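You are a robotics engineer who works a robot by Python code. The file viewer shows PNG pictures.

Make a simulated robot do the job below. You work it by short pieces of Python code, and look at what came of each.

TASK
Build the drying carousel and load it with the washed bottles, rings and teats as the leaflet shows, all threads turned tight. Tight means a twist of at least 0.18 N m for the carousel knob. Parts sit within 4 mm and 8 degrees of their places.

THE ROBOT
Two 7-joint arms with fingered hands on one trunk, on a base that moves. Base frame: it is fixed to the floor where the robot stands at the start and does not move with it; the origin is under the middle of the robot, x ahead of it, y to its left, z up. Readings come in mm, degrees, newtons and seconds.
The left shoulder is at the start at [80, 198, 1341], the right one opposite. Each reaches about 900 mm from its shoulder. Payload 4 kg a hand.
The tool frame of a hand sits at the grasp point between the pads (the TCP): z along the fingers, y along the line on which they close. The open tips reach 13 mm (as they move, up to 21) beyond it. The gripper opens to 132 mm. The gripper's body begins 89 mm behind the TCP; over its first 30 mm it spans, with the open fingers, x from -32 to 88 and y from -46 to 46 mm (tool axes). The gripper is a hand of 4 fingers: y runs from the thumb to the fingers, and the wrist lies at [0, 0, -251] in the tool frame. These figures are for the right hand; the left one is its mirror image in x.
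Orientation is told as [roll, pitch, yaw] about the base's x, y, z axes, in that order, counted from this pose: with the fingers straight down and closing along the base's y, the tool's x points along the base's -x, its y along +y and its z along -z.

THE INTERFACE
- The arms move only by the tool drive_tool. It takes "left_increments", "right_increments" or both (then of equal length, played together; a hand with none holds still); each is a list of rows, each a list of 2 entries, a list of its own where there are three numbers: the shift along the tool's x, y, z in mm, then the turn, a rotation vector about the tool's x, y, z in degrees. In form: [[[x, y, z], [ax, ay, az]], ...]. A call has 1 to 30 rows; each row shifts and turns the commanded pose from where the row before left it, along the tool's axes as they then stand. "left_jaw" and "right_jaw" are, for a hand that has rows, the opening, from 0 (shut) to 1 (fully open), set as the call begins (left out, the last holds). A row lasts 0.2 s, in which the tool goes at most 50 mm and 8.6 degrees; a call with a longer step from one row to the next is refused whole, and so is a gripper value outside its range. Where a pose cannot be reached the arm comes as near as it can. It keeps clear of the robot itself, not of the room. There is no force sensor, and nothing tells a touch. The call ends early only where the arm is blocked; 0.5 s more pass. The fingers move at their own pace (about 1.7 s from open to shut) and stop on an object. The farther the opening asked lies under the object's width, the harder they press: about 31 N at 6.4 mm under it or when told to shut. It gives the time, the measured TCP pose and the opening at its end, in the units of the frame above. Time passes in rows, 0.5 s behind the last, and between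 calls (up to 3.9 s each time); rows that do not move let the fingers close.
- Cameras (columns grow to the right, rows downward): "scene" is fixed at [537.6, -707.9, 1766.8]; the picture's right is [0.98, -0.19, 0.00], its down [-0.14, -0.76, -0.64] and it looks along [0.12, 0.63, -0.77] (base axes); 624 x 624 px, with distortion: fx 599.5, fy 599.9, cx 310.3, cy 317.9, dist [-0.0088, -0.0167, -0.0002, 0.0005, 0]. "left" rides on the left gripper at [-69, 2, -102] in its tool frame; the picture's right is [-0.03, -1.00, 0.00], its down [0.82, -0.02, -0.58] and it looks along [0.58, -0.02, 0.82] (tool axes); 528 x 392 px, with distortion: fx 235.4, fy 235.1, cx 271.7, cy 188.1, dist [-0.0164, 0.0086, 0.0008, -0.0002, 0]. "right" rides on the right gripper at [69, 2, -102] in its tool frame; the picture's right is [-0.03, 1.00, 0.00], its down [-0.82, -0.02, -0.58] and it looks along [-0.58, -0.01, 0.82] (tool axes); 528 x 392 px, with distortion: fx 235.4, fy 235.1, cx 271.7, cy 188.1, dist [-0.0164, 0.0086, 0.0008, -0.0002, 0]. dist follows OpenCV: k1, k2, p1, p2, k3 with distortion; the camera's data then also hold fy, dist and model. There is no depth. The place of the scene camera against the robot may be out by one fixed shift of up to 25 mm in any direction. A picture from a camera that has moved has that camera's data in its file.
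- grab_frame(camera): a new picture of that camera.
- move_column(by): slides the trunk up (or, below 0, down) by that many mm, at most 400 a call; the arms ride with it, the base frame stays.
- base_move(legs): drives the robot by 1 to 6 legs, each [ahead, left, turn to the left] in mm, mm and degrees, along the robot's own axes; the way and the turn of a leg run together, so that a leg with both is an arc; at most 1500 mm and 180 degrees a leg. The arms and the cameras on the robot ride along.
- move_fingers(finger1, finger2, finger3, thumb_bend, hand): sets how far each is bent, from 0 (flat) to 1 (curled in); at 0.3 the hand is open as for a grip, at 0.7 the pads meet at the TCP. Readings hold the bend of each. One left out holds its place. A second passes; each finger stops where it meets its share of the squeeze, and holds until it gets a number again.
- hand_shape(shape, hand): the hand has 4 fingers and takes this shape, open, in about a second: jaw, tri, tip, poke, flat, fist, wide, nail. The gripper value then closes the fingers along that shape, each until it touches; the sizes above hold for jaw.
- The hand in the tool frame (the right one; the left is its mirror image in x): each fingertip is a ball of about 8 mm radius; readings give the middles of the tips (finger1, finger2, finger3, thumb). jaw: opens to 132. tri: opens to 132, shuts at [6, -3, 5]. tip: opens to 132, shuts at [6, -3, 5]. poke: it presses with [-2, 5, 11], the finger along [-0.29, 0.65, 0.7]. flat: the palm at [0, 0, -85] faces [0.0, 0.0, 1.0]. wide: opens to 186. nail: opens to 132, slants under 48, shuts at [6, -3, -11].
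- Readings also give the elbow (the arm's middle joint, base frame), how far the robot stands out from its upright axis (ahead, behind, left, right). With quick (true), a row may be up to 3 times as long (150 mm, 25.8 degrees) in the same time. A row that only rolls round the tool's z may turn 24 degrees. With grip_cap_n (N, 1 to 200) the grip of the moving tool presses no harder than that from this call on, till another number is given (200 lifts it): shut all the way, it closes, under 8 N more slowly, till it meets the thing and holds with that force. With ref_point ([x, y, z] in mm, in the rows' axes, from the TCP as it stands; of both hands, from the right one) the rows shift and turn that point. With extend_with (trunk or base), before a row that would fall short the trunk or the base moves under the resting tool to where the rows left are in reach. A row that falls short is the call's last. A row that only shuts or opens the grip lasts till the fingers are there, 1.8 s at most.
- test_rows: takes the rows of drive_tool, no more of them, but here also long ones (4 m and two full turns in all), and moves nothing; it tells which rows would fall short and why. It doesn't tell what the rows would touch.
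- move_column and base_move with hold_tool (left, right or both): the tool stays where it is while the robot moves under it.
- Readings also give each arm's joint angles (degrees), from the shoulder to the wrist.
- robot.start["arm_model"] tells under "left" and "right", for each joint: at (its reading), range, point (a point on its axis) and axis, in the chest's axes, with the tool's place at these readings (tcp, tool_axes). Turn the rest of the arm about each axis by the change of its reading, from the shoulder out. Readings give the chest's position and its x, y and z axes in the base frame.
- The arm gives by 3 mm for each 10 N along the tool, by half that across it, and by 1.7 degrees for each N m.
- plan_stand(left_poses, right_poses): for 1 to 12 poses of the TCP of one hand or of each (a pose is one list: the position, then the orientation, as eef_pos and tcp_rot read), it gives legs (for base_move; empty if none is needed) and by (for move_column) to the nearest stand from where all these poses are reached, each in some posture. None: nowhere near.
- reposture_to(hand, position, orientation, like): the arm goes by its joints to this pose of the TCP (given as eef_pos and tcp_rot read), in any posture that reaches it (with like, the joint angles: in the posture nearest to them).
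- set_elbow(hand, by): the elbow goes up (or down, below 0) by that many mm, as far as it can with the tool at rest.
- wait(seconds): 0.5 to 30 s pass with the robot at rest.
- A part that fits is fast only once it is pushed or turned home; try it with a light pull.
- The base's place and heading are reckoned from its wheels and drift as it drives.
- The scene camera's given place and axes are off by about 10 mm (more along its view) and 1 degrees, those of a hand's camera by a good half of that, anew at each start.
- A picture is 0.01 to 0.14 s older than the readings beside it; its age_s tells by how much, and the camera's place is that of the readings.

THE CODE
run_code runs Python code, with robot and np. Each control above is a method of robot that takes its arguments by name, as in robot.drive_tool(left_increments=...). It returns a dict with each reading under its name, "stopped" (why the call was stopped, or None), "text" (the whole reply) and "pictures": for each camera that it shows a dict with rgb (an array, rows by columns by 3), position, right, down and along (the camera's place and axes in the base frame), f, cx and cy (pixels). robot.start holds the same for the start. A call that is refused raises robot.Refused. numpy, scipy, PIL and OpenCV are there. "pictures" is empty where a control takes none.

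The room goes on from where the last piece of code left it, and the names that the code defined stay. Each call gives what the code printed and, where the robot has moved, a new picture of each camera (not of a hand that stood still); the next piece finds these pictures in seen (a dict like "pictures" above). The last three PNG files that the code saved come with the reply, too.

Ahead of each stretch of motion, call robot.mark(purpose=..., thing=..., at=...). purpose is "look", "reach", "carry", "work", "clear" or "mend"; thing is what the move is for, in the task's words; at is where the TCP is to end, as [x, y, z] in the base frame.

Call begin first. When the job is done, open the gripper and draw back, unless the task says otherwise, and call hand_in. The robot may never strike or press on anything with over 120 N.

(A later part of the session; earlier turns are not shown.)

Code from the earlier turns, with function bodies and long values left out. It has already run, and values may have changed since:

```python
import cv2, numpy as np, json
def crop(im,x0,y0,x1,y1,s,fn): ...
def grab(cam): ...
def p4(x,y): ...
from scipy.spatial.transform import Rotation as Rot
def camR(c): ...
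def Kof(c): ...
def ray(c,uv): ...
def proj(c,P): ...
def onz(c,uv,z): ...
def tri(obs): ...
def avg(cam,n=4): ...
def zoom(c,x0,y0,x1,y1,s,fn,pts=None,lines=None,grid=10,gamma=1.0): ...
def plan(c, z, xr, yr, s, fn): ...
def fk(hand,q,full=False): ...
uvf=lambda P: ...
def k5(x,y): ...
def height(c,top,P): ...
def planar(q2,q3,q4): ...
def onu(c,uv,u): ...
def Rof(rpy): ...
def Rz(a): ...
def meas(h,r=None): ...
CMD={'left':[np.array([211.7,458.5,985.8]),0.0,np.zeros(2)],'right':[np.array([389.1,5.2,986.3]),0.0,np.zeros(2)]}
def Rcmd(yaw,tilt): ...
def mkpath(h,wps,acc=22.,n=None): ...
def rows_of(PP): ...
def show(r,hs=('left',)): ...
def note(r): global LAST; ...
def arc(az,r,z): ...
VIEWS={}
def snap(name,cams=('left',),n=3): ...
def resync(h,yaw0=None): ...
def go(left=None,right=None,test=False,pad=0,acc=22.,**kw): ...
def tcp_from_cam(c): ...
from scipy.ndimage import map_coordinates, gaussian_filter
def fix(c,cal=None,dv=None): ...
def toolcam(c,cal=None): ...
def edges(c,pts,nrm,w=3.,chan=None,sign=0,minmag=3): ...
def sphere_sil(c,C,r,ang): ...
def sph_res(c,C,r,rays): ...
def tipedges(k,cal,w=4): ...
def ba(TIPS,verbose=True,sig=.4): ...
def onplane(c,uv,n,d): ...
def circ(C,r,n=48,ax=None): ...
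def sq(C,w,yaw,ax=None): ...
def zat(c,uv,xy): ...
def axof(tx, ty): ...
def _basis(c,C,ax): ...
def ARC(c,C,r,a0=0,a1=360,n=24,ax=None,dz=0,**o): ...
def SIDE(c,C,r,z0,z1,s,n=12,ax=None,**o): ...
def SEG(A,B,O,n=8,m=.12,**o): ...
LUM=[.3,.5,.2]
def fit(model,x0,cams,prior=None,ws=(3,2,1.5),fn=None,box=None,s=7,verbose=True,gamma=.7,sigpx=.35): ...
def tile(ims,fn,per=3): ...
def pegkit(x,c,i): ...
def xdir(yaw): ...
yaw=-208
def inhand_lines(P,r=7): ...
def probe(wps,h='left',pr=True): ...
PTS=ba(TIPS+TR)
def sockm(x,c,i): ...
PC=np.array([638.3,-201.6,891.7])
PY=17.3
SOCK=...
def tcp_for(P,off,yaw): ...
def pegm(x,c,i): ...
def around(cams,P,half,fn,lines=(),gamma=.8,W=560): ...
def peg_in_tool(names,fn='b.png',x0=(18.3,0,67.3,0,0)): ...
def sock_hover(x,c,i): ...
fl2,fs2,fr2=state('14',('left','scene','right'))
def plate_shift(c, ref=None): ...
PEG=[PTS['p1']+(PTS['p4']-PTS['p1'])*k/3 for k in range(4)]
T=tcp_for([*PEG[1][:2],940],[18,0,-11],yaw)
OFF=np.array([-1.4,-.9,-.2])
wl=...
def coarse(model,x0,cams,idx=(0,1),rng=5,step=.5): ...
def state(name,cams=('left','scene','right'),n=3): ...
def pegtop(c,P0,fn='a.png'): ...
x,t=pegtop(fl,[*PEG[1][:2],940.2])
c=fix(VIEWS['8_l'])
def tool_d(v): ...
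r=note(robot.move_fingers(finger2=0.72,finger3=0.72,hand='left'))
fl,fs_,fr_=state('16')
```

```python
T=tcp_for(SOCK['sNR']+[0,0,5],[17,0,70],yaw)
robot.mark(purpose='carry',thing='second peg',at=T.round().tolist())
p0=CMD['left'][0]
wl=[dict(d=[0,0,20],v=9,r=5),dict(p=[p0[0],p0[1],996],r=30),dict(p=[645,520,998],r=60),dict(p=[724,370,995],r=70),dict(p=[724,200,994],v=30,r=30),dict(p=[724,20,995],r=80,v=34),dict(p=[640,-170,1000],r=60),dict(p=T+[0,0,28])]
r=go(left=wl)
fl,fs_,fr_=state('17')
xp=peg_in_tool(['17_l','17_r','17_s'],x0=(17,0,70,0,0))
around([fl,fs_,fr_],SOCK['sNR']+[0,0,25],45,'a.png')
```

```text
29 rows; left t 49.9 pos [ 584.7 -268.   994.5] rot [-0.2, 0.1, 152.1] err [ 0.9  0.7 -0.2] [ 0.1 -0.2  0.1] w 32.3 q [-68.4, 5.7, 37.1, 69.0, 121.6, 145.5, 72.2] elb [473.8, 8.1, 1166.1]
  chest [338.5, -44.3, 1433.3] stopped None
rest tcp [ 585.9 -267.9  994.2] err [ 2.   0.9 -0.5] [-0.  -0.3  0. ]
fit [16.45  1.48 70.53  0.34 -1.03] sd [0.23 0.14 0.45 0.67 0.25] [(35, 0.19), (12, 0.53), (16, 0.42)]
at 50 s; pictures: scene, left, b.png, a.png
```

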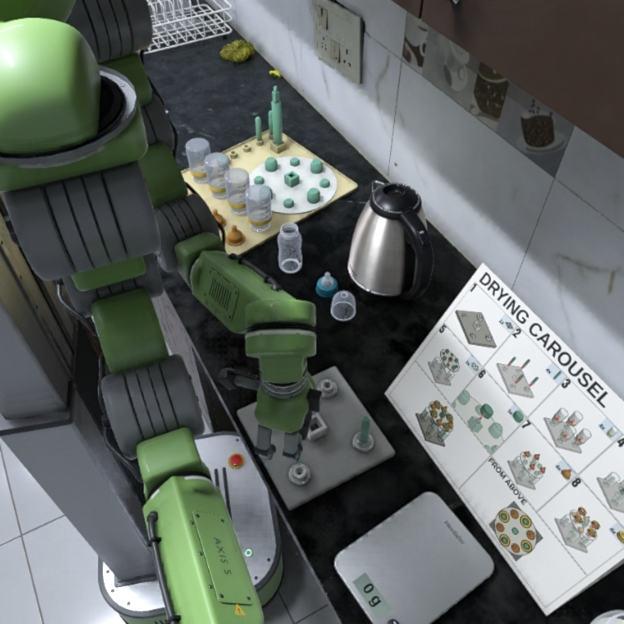

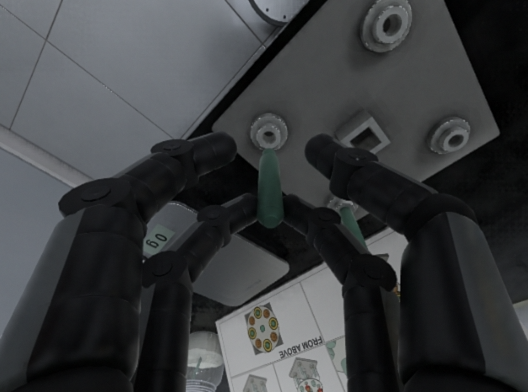

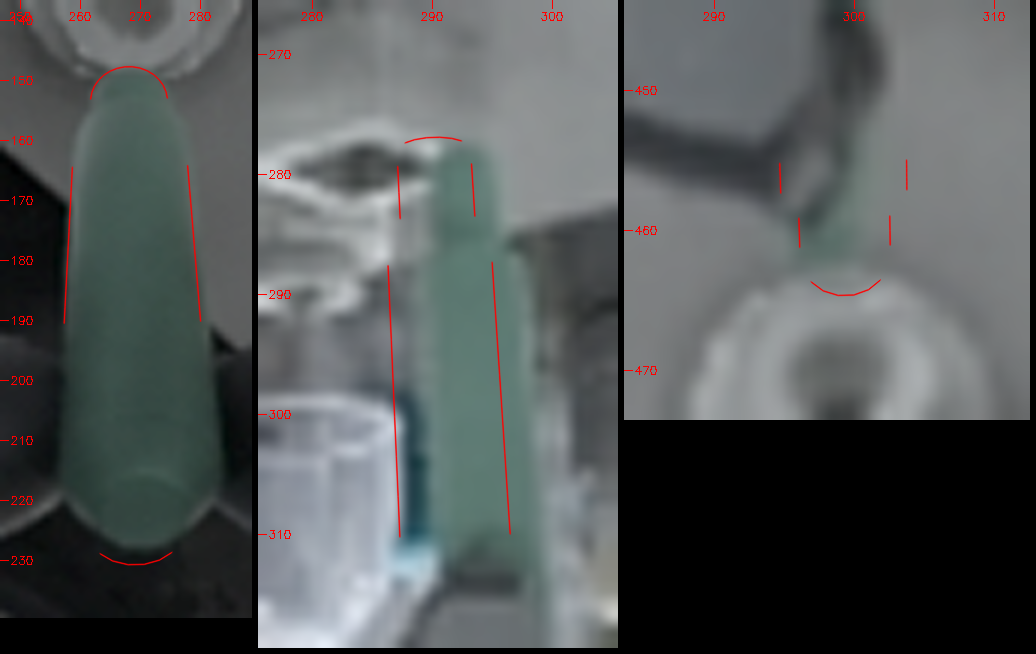

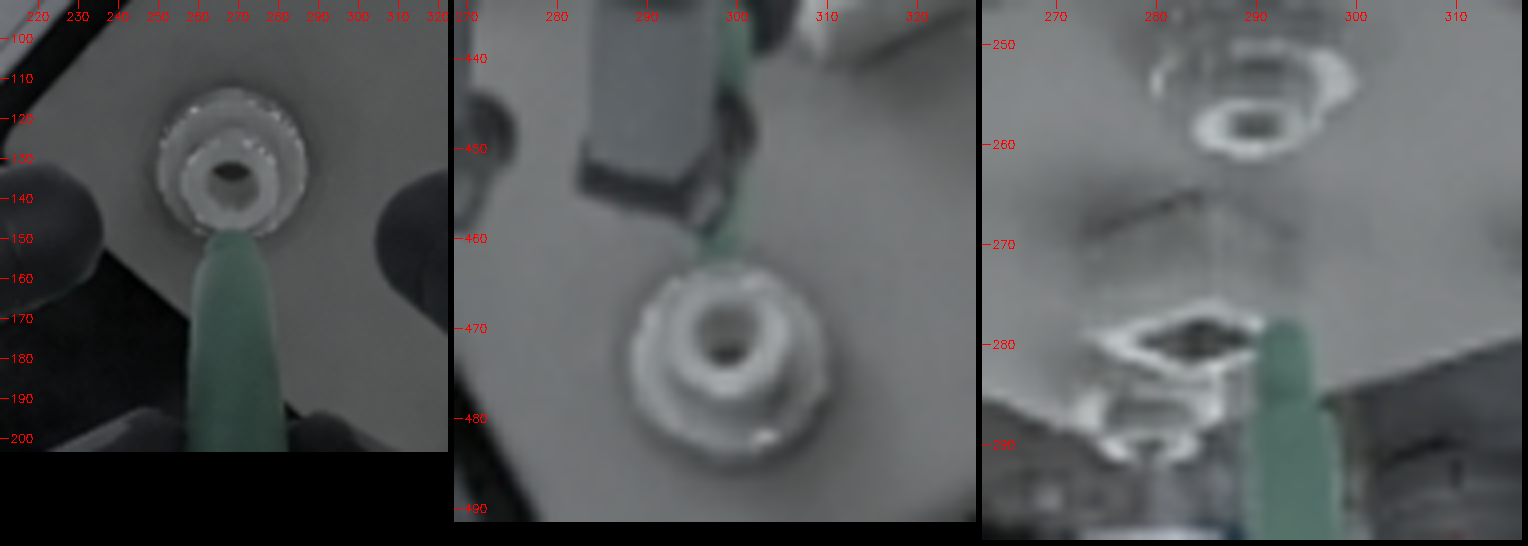

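```python
def sockcurves(c,C,occ=False):
    if occ: return [ARC(c,C,6.1,-60,60,8,chan=LUM,sign=1,mag=5),ARC(c,C,10.9,-110,110,24,chan=LUM,sign=-1,mag=3,w=1.6),ARC(c,C,17.2,-120,120,28,dz=-8.4,chan=LUM,sign=-1,mag=3,w=2)]
    return [ARC(c,C,6.1,0,360,24,chan=LUM,sign=1,mag=5),ARC(c,C,10.9,0,360,28,chan=LUM,sign=-1,mag=3,w=1.6),ARC(c,C,17.2,-120,120,24,dz=-8.4,chan=LUM,sign=-1,mag=3,w=2)]
def reg(c,curves,prior=(3,3,1),rng=3,fn=None,verbose=True):
    m=lambda x,cc,i:curves(cc,x[:3])
    x0=coarse(m,np.zeros(3),[c],rng=rng,step=.75) if rng else np.zeros(3)
    x=fit(m,x0,[c],prior=prior,ws=(1.8,1.3),fn=fn,verbose=verbose); o=dict(c); o['position']=c['position']-x
    if 'tcp' in c: o['tcp']=(c['tcp'][0]-x,c['tcp'][1])
    return o
def regs(cams,free,occ=(),**k):
    return [reg(c,lambda cc,d:sum([sockcurves(cc,SOCK[s]+d,s in occ) for s in fr],[]),**k) for c,fr in zip(cams,free)]
gl,gs,gr=regs([fl,fs_,fr_],[('sNR','sNL','sFL'),('sNR',),('sNR','sNL')])
def peg_world(cams,x0,fn='b.png',rng=4):
    x=coarse(pegm,x0,cams,rng=rng,step=.75)
    return fit(pegm,x,cams,prior=[2,2,1.5,2,2],ws=(1.6,1.3),fn=fn)
p,R=gl['tcp']; x=peg_world([gl,gr],[*(p+R@[15.5,1.4,69]),0,0])
print('bottom in tool',R.T@(x[:3]-p),'to socket',SOCK['sNR']-x[:3])
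around([gl,gs,gr],SOCK['sNR']+[0,0,25],45,'a.png',lines=[circ(SOCK['sNR'],6.1),circ(x[:3],5)])
```

```text
fit [ 0.88  0.02 -0.17] sd [0.08 0.06 0.14] [(213, 0.33)]
fit [ 0.16 -0.3   0.07] sd [0.15 0.48 0.98] [(71, 0.22)]
fit [-2.05 -3.41 -0.37] sd [0.34 1.17 0.51] [(145, 0.28)]
fit [ 597.87 -276.07  927.14   -0.22    1.17] sd [0.2  0.17 0.36 0.5  0.33] [(37, 0.18), (26, 0.32)]
bottom in tool [14.9  1.3 67.3] to socket [  1.   -0.7 -35.4]
at 50 s; pictures: b.png, a.png
```

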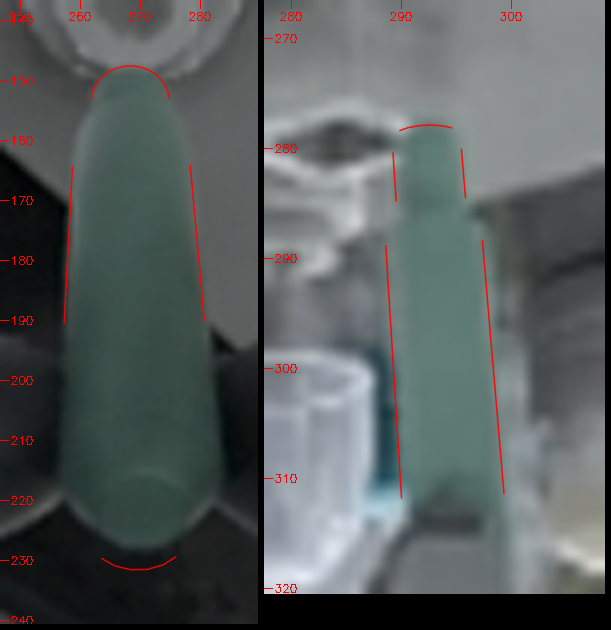

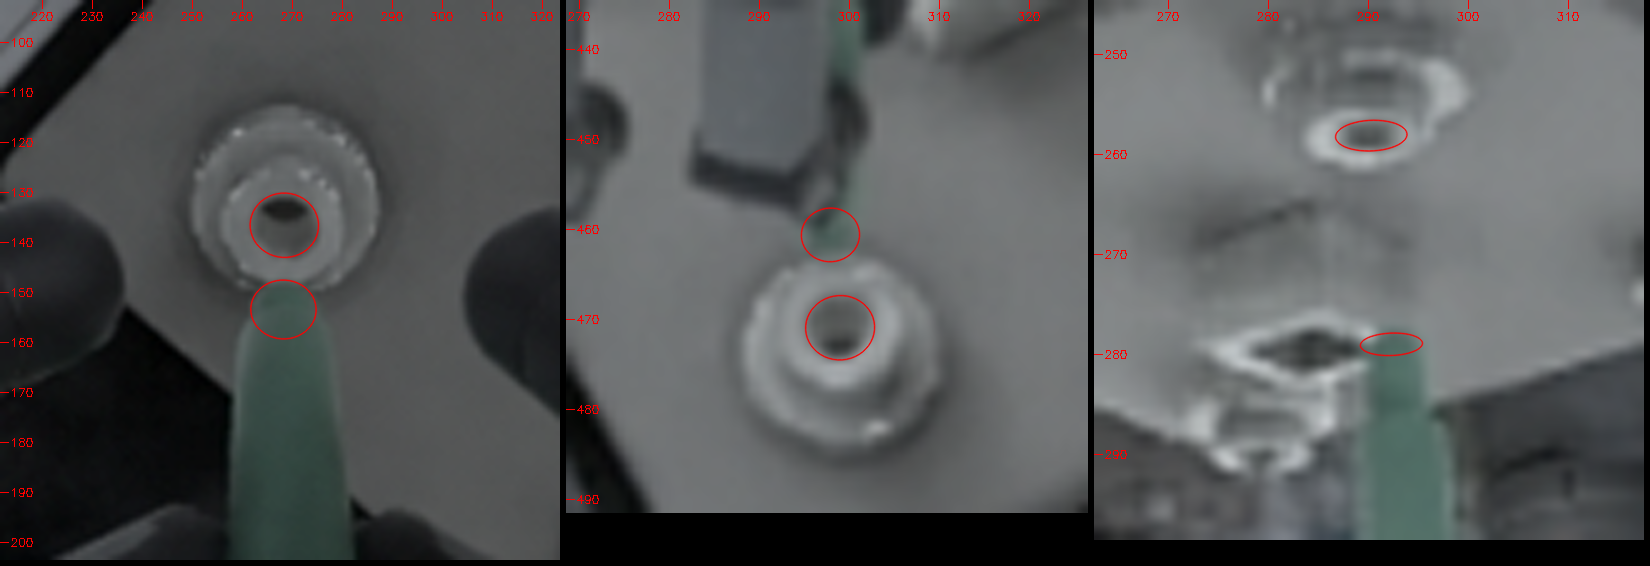

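```python
r=go(left=[dict(d=[1.2,-.9,-31],v=12)])
fl,fs_,fr_=state('18')
gl,gr=regs([fl,fr_],[('sNR','sNL','sFL'),('sNR','sNL')],occ=('sNR',))
p,R=gl['tcp']; C=p+R@[14.9,1.3,67.3]; print('to socket',SOCK['sNR']-C)
around([gl,gr],SOCK['sNR']+[0,0,8],22,'a.png',lines=[circ(SOCK['sNR'],6.1),circ(C,5),circ(C+[0,0,12],6.9)],W=700)
tile([zoom(c,245,135,300,245,7,None,gamma=.6) for c in (VIEWS['16_l'],VIEWS['17_l'],fl)],'b.png')
```

```text
3 rows; left t 51.0 pos [ 587.6 -268.9  962.6] rot [-0.2, 0.1, 152.1] err [ 2.6  0.7 -1.1] [ 0.1 -0.2  0.1] w 32.3 q [-68.4, 7.6, 30.2, 69.8, 127.7, 137.4, 78.3] elb [473.2, 12.8, 1155.1]
  chest [338.6, -44.3, 1433.3] stopped None
rest tcp [ 587.6 -268.3  961.9] err [ 2.6  1.3 -1.8] [ 0.1 -0.2  0.1]
fit [ 1.18  0.72 -0.25] sd [0.07 0.06 0.12] [(184, 0.35)]
fit [-2.3  -3.92 -0.46] sd [0.32 1.26 0.53] [(126, 0.26)]
to socket [-0.4  0.4 -3.2]
at 51 s; pictures: scene, left, a.png, b.png
```

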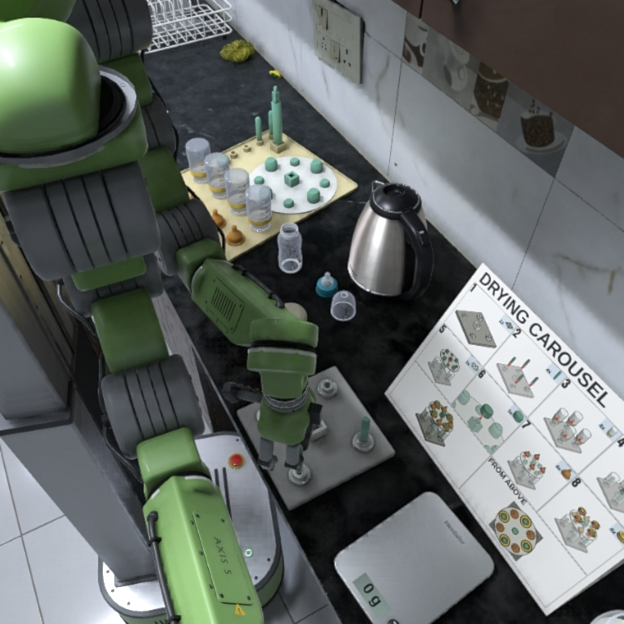

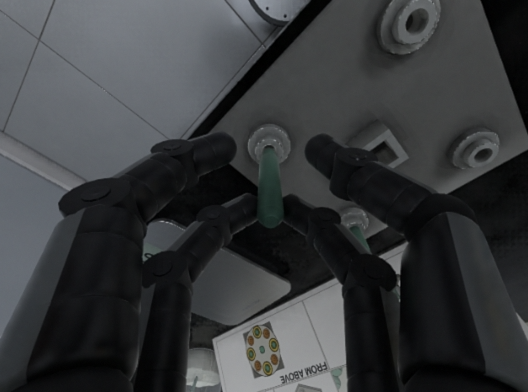

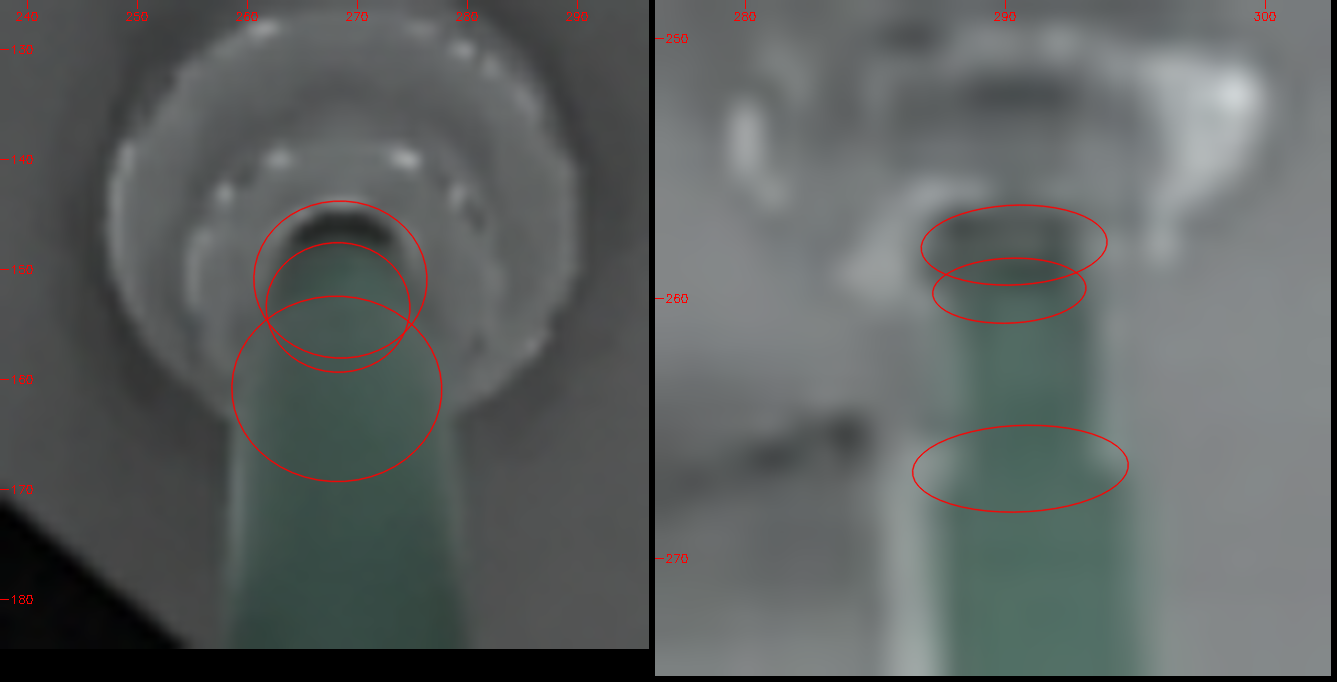

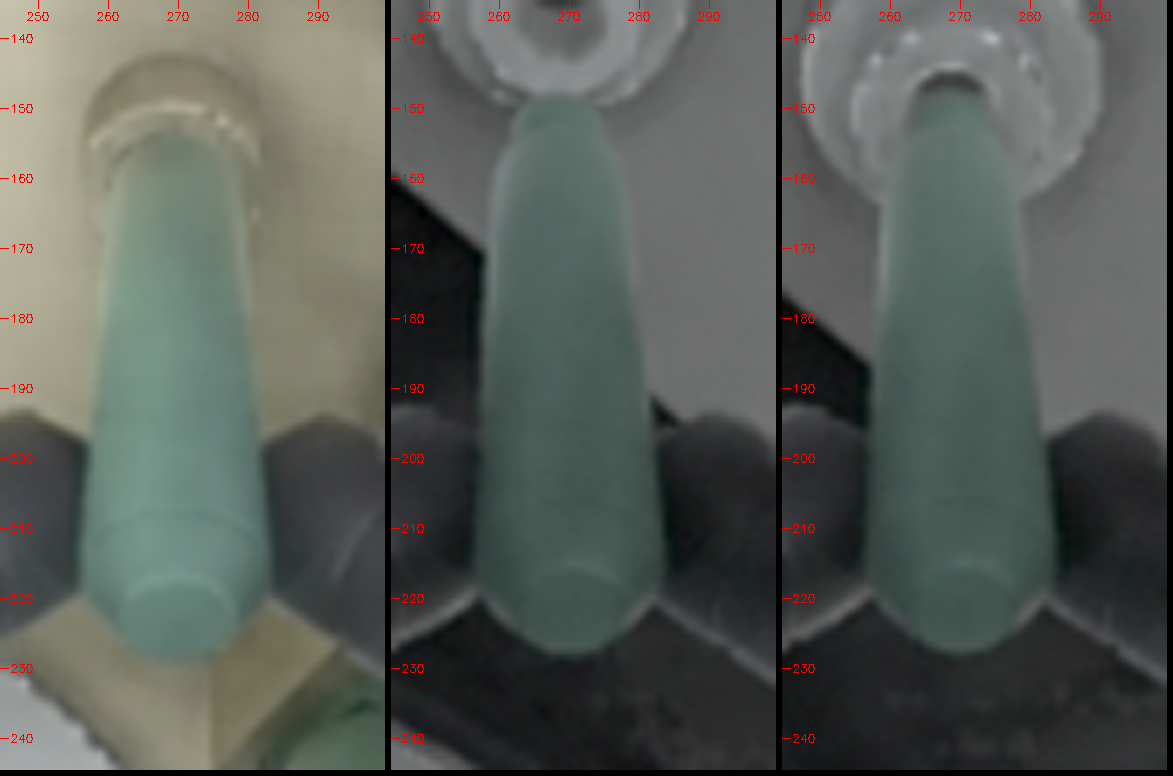

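```python
robot.mark(purpose='work',thing='second peg (push home)',at=[587,-268,944])
r=go(left=[dict(d=[-.1,.2,-7],v=4,r=1),dict(d=[0,0,-15],v=5)])
fl,fs_,fr_=state('19'); print(r['left_fingertips'])
around([fl,fr_],SOCK['sNR']+[0,0,8],22,'a.png',W=600)
tile([zoom(c,245,135,300,245,6,None,gamma=.6) for c in (VIEWS['18_l'],fl)],'b.png')
```

```text
5 rows; left t 52.3 pos [ 587.7 -270.4  944.7] rot [-0.1, 0.5, 152.1] err [ 2.8 -1.   3. ] [-0.1 -0.5  0.1] w 32.3 q [-68.4, 8.4, 26.9, 70.0, 131.1, 132.2, 81.9] elb [472.6, 15.6, 1152.7]
  chest [338.3, -44.2, 1433.5] stopped None
rest tcp [ 587.5 -269.5  946. ] err [ 2.5 -0.   4.3] [-0.4 -0.5  0. ]
[[-17.7, 24.1, 4.7], [18.3, 11.1, 5.5], [17.6, -12.1, 6.3], [-17.9, -23.8, 5.1]]
at 52 s; pictures: scene, left, a.png, b.png
```

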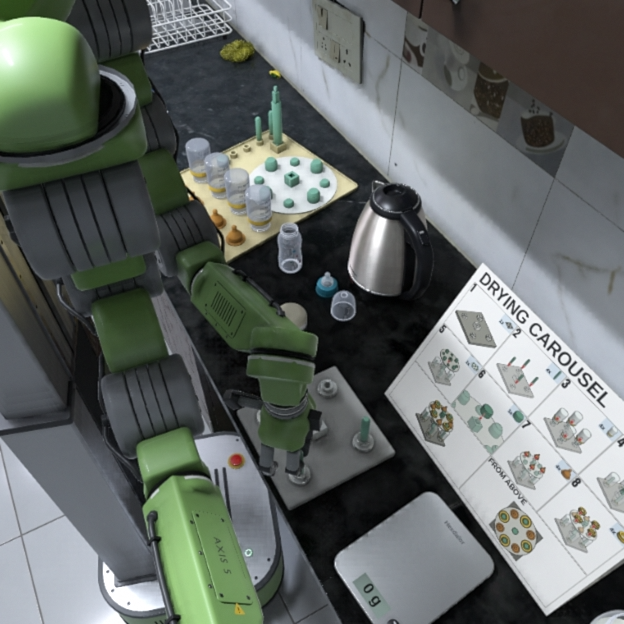

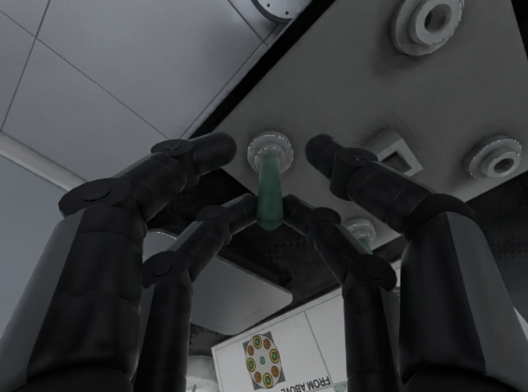

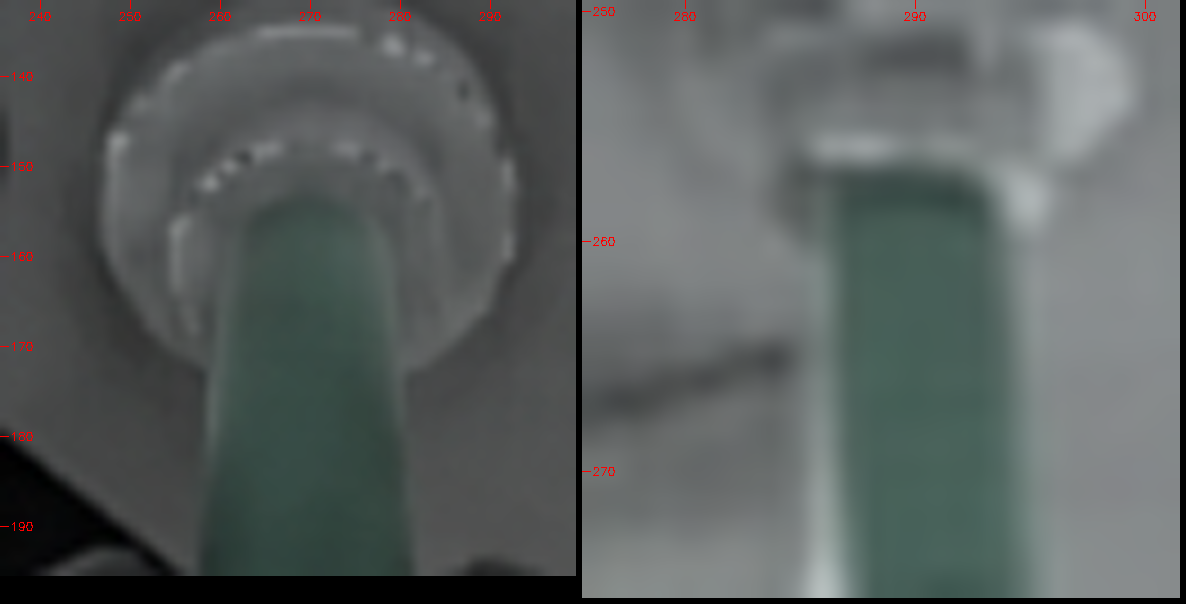

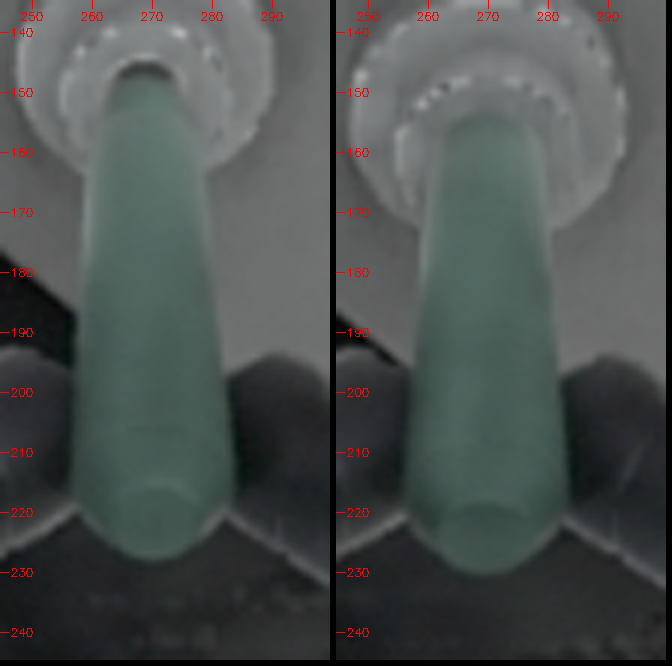

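```python
robot.mark(purpose='clear',thing='second peg',at=[587,-269,995])
r=note(robot.drive_tool(left_increments=[[[0,0,0],[0,0,0]]],left_jaw=0.24))
PEG[2]=np.array([668.3,656.2,941.]); PEG[3]=np.array([704.8,677.3,941.])
T=tcp_for(PEG[2],[18,0,-12],yaw)
robot.mark(purpose='reach',thing='third peg',at=T.round().tolist())
wl=[dict(d=[0,0,48],r=18,v=25),dict(p=[660,-120,990],r=60),dict(p=[724,30,988],r=80),dict(p=[724,350,985],r=70,v=36),dict(p=[640,520,982],r=60),dict(p=[632,630,980],r=30),dict(p=T+[0,0,33])]
r=go(left=wl)
fl,fs_,fr_=state('20')
def holdm(x,c,i):
    C=x[:3]; return [ARC(c,C,x[3],-100,100,20,mag=3,w=1.5),ARC(c,C,x[3],-80,80,14,dz=-x[4],mag=3,w=2)]
zoom(fl,170,90,370,260,7,'a.png',gamma=.7,lines=[proj(fl,circ([*PEG[k][:2],z],r_)) for k in range(4) for z,r_ in ((874,10.5),(862,10.5))]);
```

```text
27 rows; left t 59.6 pos [654.3 666.2 962.2] rot [0.0, 0.1, 152.0] err [1.9 1.5 0.2] [-0.  -0.1  0. ] w 32.2 q [65.2, 32.3, 29.6, 29.3, 144.1, 111.1, -39.3] elb [525.7, 386.2, 1243.7]
  chest [338.1, -40.9, 1432.8] stopped None
rest tcp [653.2 666.  963.4] err [0.8 1.3 1.4] [-0.2 -0.2 -0. ]
at 60 s; pictures: scene, left, a.png
```

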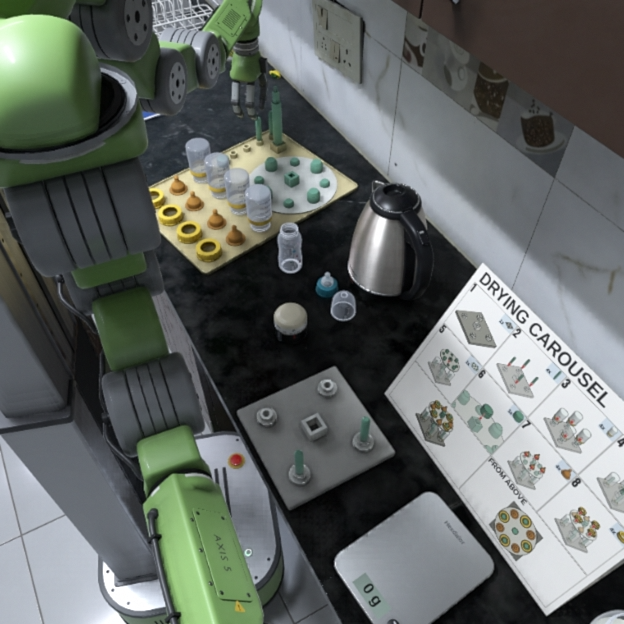

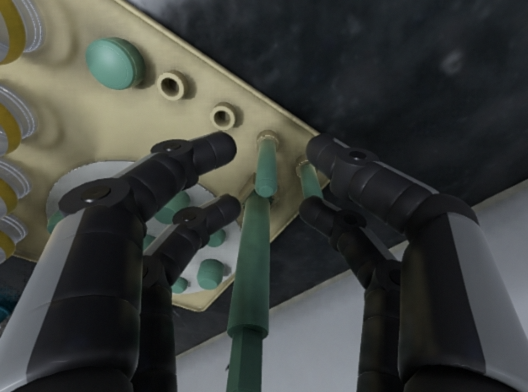

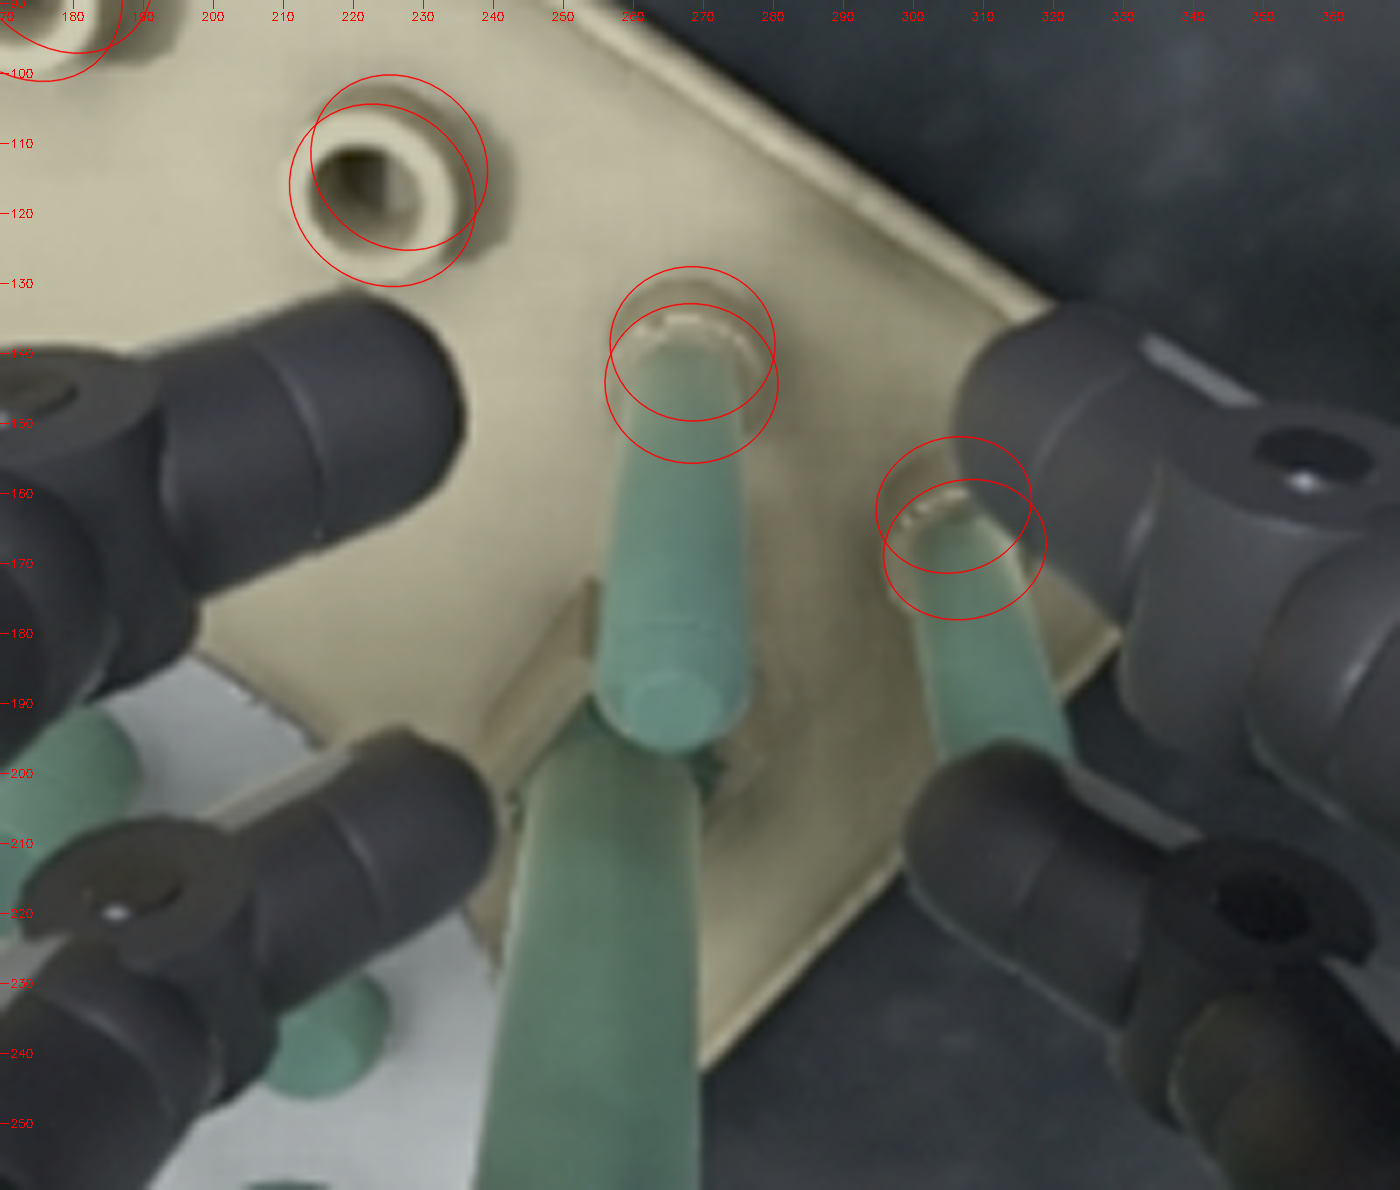

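```python
def rowm(k0,empty):
    def m(x,c,i):
        C=x[:3]; d=np.array([np.cos(np.radians(x[3])),np.sin(np.radians(x[3])),0])*x[4]; out=[]
        for k in empty:
            H=C+d*(k-k0); out+=[ARC(c,H,x[5],0,360,24,chan=LUM,sign=1,mag=5),ARC(c,H,x[6],-70,70,12,chan=LUM,sign=-1,mag=4)]
        T=C+[0,0,x[7]]
        out+=[ARC(c,T,4.,0,360,20,mag=2.5,w=2)]+[SIDE(c,T,6.9,-55,-6,s,12,mag=5) for s in (1,-1)]+[ARC(c,C,x[6],-50,50,8,chan=LUM,sign=-1,mag=4)]
        return out
    return m
def rowfit(c,k0,empty,fn='a.png',pr=(.3,.3,.2,.2,.7)):
    m=rowm(k0,empty); x0=coarse(m,[*PEG[k0][:2],875,30,42.2,6.3,9.5,65.5],[c],rng=4,step=.75)
    x=fit(m,x0,[c],prior=[3,3,2,*pr],ws=(2,1.5,1.2),fn=fn); p,R=c['tcp']; t=R.T@(x[:3]+[0,0,x[7]]-p); print('top in tool',t); return x,t
x,t=rowfit(fl,2,(0,1))
c=fix(VIEWS['16_l']); c['tcp']=tcp_from_cam(VIEWS['16_l']); rowfit(c,1,(0,),'b.png')
c=fix(VIEWS['15_l']); c['tcp']=tcp_from_cam(VIEWS['15_l']); rowfit(c,1,(0,),None)
c=fix(VIEWS['8_l']); c['tcp']=tcp_from_cam(VIEWS['8_l']); rowfit(c,0,(),None);
```

```text
fit [667.42 655.63 876.78  30.11  42.19   6.42   9.79  65.16] sd [0.37 0.22 0.89 0.09 0.21 0.05 0.08 0.42] [(118, 0.13)]
top in tool [17.4  2.4 21.5]
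fit [631.71 635.7  876.71  30.45  42.46   6.35   9.63  64.76] sd [0.35 0.2  0.74 0.21 0.2  0.11 0.12 0.44] [(75, 0.22)]
top in tool [15.4 -0.  -9.5]
fit [631.51 633.65 876.2   30.04  42.13   6.33   9.72  66.1 ] sd [0.35 0.22 0.73 0.2  0.21 0.14 0.14 0.45] [(71, 0.2)]
top in tool [ 17.5   3.7 -13.3]
fit [600.03 610.71 874.58  30.    42.2    6.3    9.4   64.93] sd [0.6  0.35 1.1  0.3  0.3  0.2  0.19 0.55] [(41, 0.44)]
top in tool [ 22.9  -0.1 -10.4]
at 60 s; pictures: a.png, b.png
```

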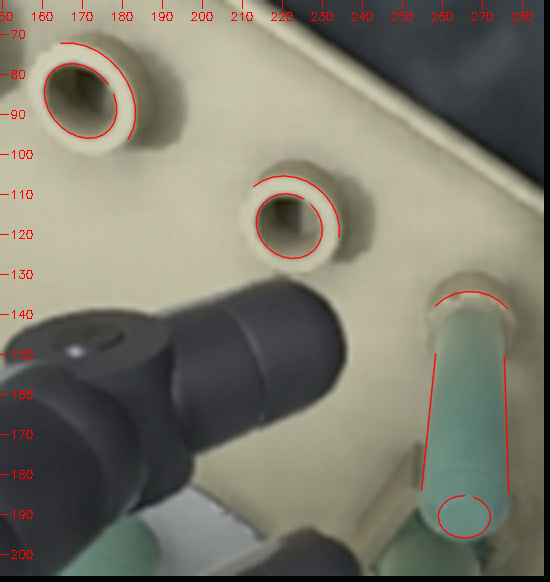

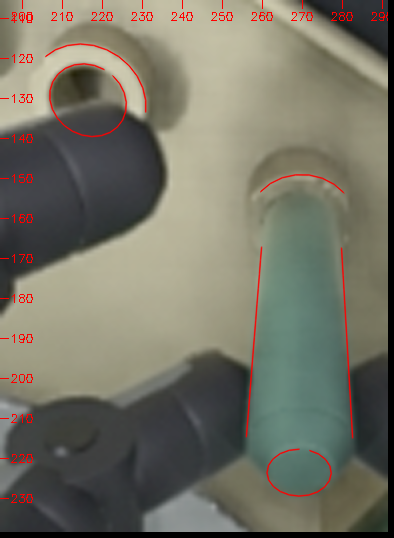

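```python
r=go(left=[dict(d=tool_d([-1.0,2.4,12]),v=12,r=4),dict(d=[0,0,-20.5],v=12)])
fl,fs_,fr_=state('21')
x,t=rowfit(fl,2,(0,1))
```

```text
4 rows; left t 61.6 pos [652.  662.5 928.9] rot [0.0, 0.1, 152.0] err [ 1.6 -0.5 -0.6] [-0.  -0.1  0. ] w 32.2 q [65.3, 33.8, 24.0, 28.8, 147.3, 104.8, -36.3] elb [523.5, 386.3, 1236.8]
  chest [338.0, -40.9, 1432.8] stopped None
rest tcp [652.  664.4 929.4] err [ 1.6  1.4 -0.1] [-0.2 -0.2  0. ]
fit [668.36 656.86 876.72  30.06  41.94   6.43   9.79  65.7 ] sd [0.36 0.21 0.71 0.09 0.19 0.06 0.08 0.36] [(106, 0.15)]
top in tool [ 18.   -1.  -12.9]
at 62 s; pictures: scene, left, a.png
```

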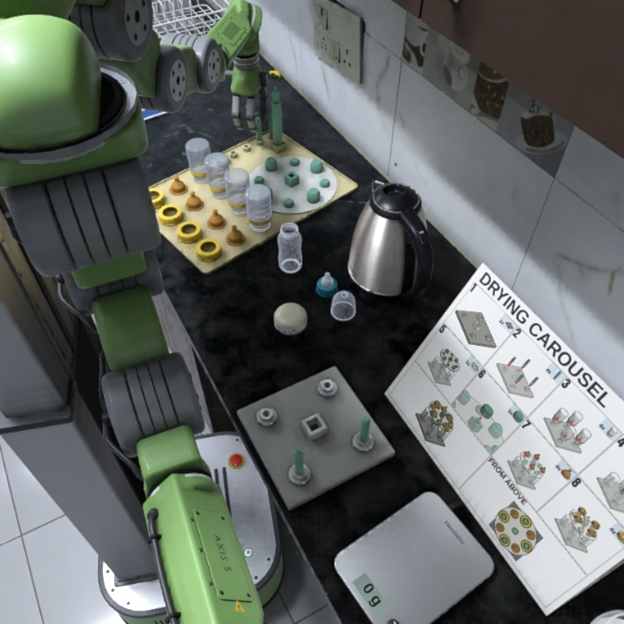

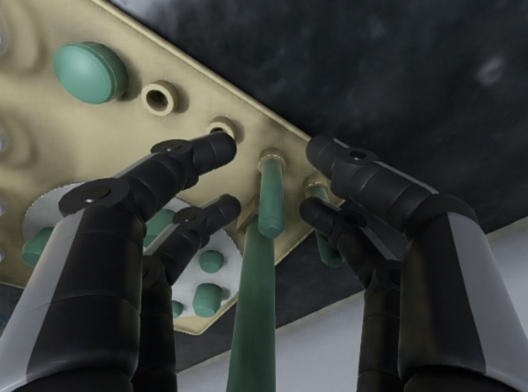

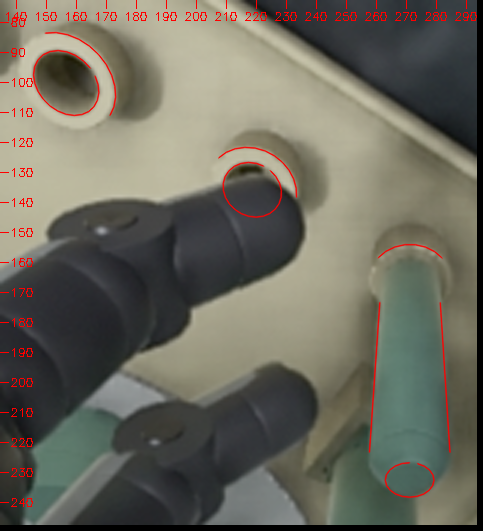

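```python
r=note(robot.move_fingers(finger2=0.72,finger3=0.72,hand='left')); print(r['left_bend'],r['left_fingertips'])
assert 0.65<r['left_bend'][1]<0.69
T=tcp_for(SOCK['sFL']+[0,0,8],[17.7,0,66.5],yaw); OFF=np.array([1.3,.8,-1])
robot.mark(purpose='carry',thing='third peg',at=T.round().tolist())
p0=CMD['left'][0]
wl=[dict(d=[0,0,20],v=9,r=5),dict(p=[p0[0]-2,p0[1],990],r=25),dict(p=[622,590,997],r=40),dict(p=[645,500,998],r=60),dict(p=[724,370,995],r=70),dict(p=[724,200,994],v=30,r=30),dict(p=[724,30,996],r=70,v=34),dict(p=T-OFF+[0,0,32],r=22),dict(p=T-OFF,v=12)]
r=go(left=wl)
fl,fs_,fr_=state('22')
def pegm(x,c,i):
    C=x[:3]; ax=axof(x[3],x[4]); rb,rt,Lt,L=6.9,5.,13.5,79.3; g=dict(mag=5,w=2)
    if c['cam']=='left':
        return [SIDE(c,C,rb,Lt+8,50,s,12,ax,**g) for s in (1,-1)]+[ARC(c,C,rt,-60,60,14,ax,chan=[-.6,1.3,0],sign=-1,mag=5,w=1.6),ARC(c,C,4.,130,230,6,ax,L,**g)]
    top=48 if c['cam']=='right' else 22
    return [SIDE(c,C,rb,Lt+3,top,s,8,ax,**g) for s in (1,-1)]+[ARC(c,C,rt,-50,50,6,ax,**g)]+[SIDE(c,C,rt,2,Lt-3,s,3,ax,**g) for s in (1,-1)]
gl,gr=regs([fl,fr_],[('sFL',),('sNL','sFL')],occ=('sFL',),prior=(3,3,1))
p,R=gl['tcp']; x=peg_world([gl,gr],[*(p+R@[17.7,0,66.5]),0,0],rng=1.5)
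print('bottom in tool',R.T@(x[:3]-p),'to socket',SOCK['sFL']-x[:3])
around([gl,gr],SOCK['sFL']+[0,0,8],22,'a.png',lines=[circ(SOCK['sFL'],6.1),circ(x[:3],5)],W=700)
```

```text
[0.6, 0.67, 0.67, 0.6] [[-17.4, 24.2, 5.0], [17.7, 12.8, 6.5], [17.7, -11.7, 5.9], [-17.8, -24.2, 5.4]]
27 rows; left t 68.7 pos [ 662.2 -119.9  966.9] rot [-0.2, 0.1, 152.1] err [ 1.4 -0.9 -0.3] [ 0.1 -0.2  0.1] w 33.2 q [-48.5, -15.2, 44.3, 82.1, 122.4, 144.4, 53.2] elb [461.7, 105.0, 1141.4]
  chest [339.0, -43.4, 1433.0] stopped None
rest tcp [ 662.2 -119.6  968.3] err [ 1.4 -0.7  1.1] [ 0.1 -0.3  0.1]
fit [1.03 0.05 1.03] sd [0.26 0.13 0.67] [(58, 0.22)]
fit [-0.23 -0.33 -0.64] sd [0.34 1.21 0.45] [(127, 0.23)]
fit [ 677.72 -128.07  901.24    0.7    -0.32] sd [0.2  0.2  0.37 0.3  0.28] [(35, 0.21), (25, 0.33)]
bottom in tool [18.3 -0.1 66.1] to socket [ 0.   1.6 -9.5]
at 69 s; pictures: scene, left, b.png, a.png
```

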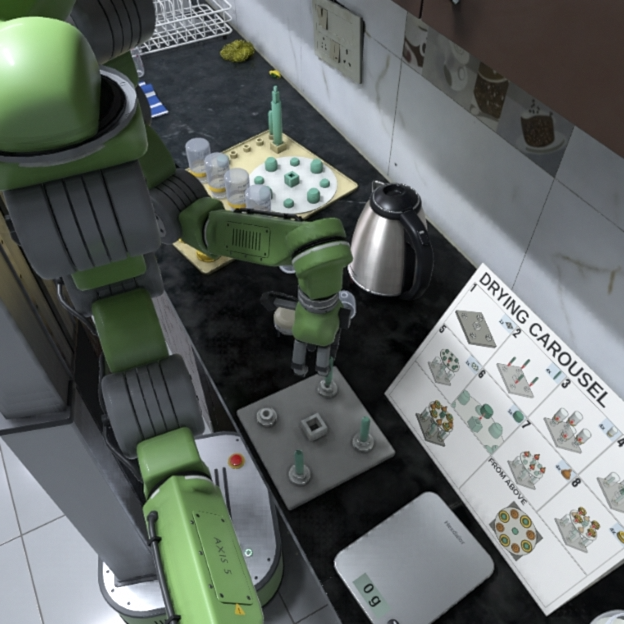

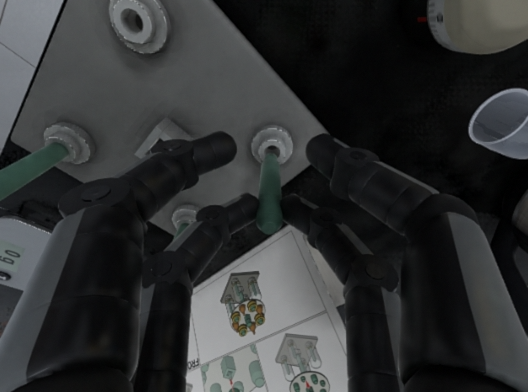

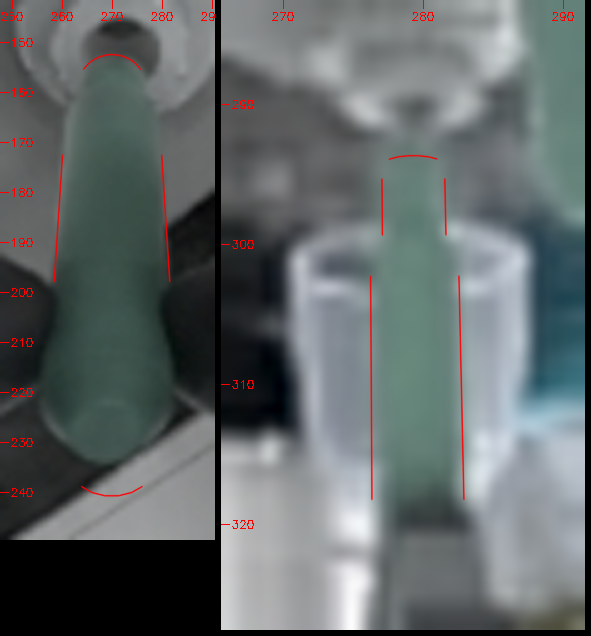

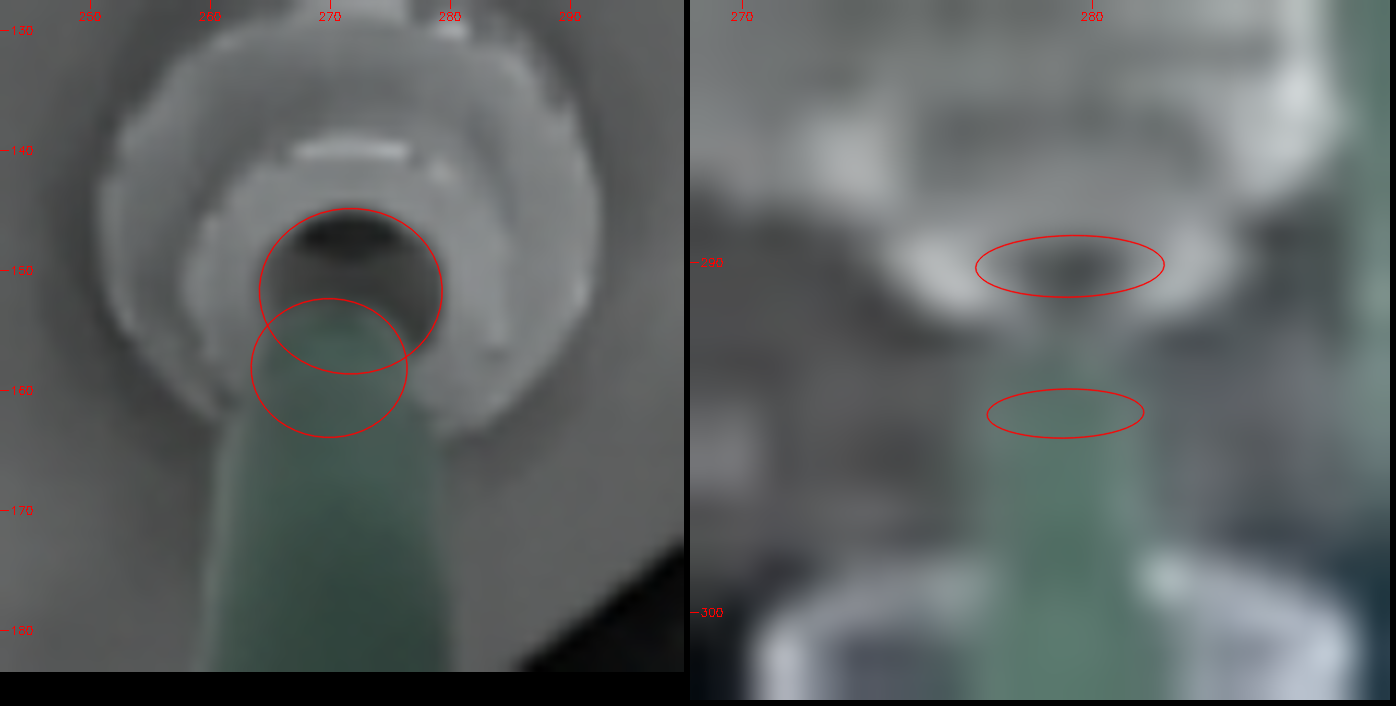

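```python
r=go(left=[dict(d=[0,1.5,-7],v=5)])
fl,fs_,fr_=state('23')
gl,gr=regs([fl,fr_],[('sFL',),('sNL','sFL')],occ=('sFL',),prior=(3,3,.7))
p,R=gl['tcp']; C=p+R@[18.4,-.1,66.5]; print('to socket',SOCK['sFL']-C)
around([gl,gr],SOCK['sFL']+[0,0,8],22,'a.png',lines=[circ(SOCK['sFL'],6.1),circ(C,5)],W=600)
```

```text
2 rows; left t 70.0 pos [ 661.6 -116.3  958.6] rot [-0.1, 0.2, 152.0] err [ 0.8  1.2 -1.6] [-0.  -0.2  0. ] w 33.2 q [-48.2, -15.1, 42.7, 82.8, 123.9, 142.6, 54.2] elb [460.5, 106.7, 1139.9]
  chest [339.1, -43.6, 1432.9] stopped None
rest tcp [ 662.7 -117.8  958.7] err [ 1.9 -0.4 -1.5] [-0.1 -0.2  0. ]
fit [ 0.93 -0.87 -0.34] sd [0.22 0.15 0.56] [(57, 0.22)]
fit [-0.37 -0.5  -0.46] sd [0.32 1.15 0.43] [(125, 0.25)]
to socket [-0.6 -0.9 -0.9]
at 70 s; pictures: scene, left, a.png
```

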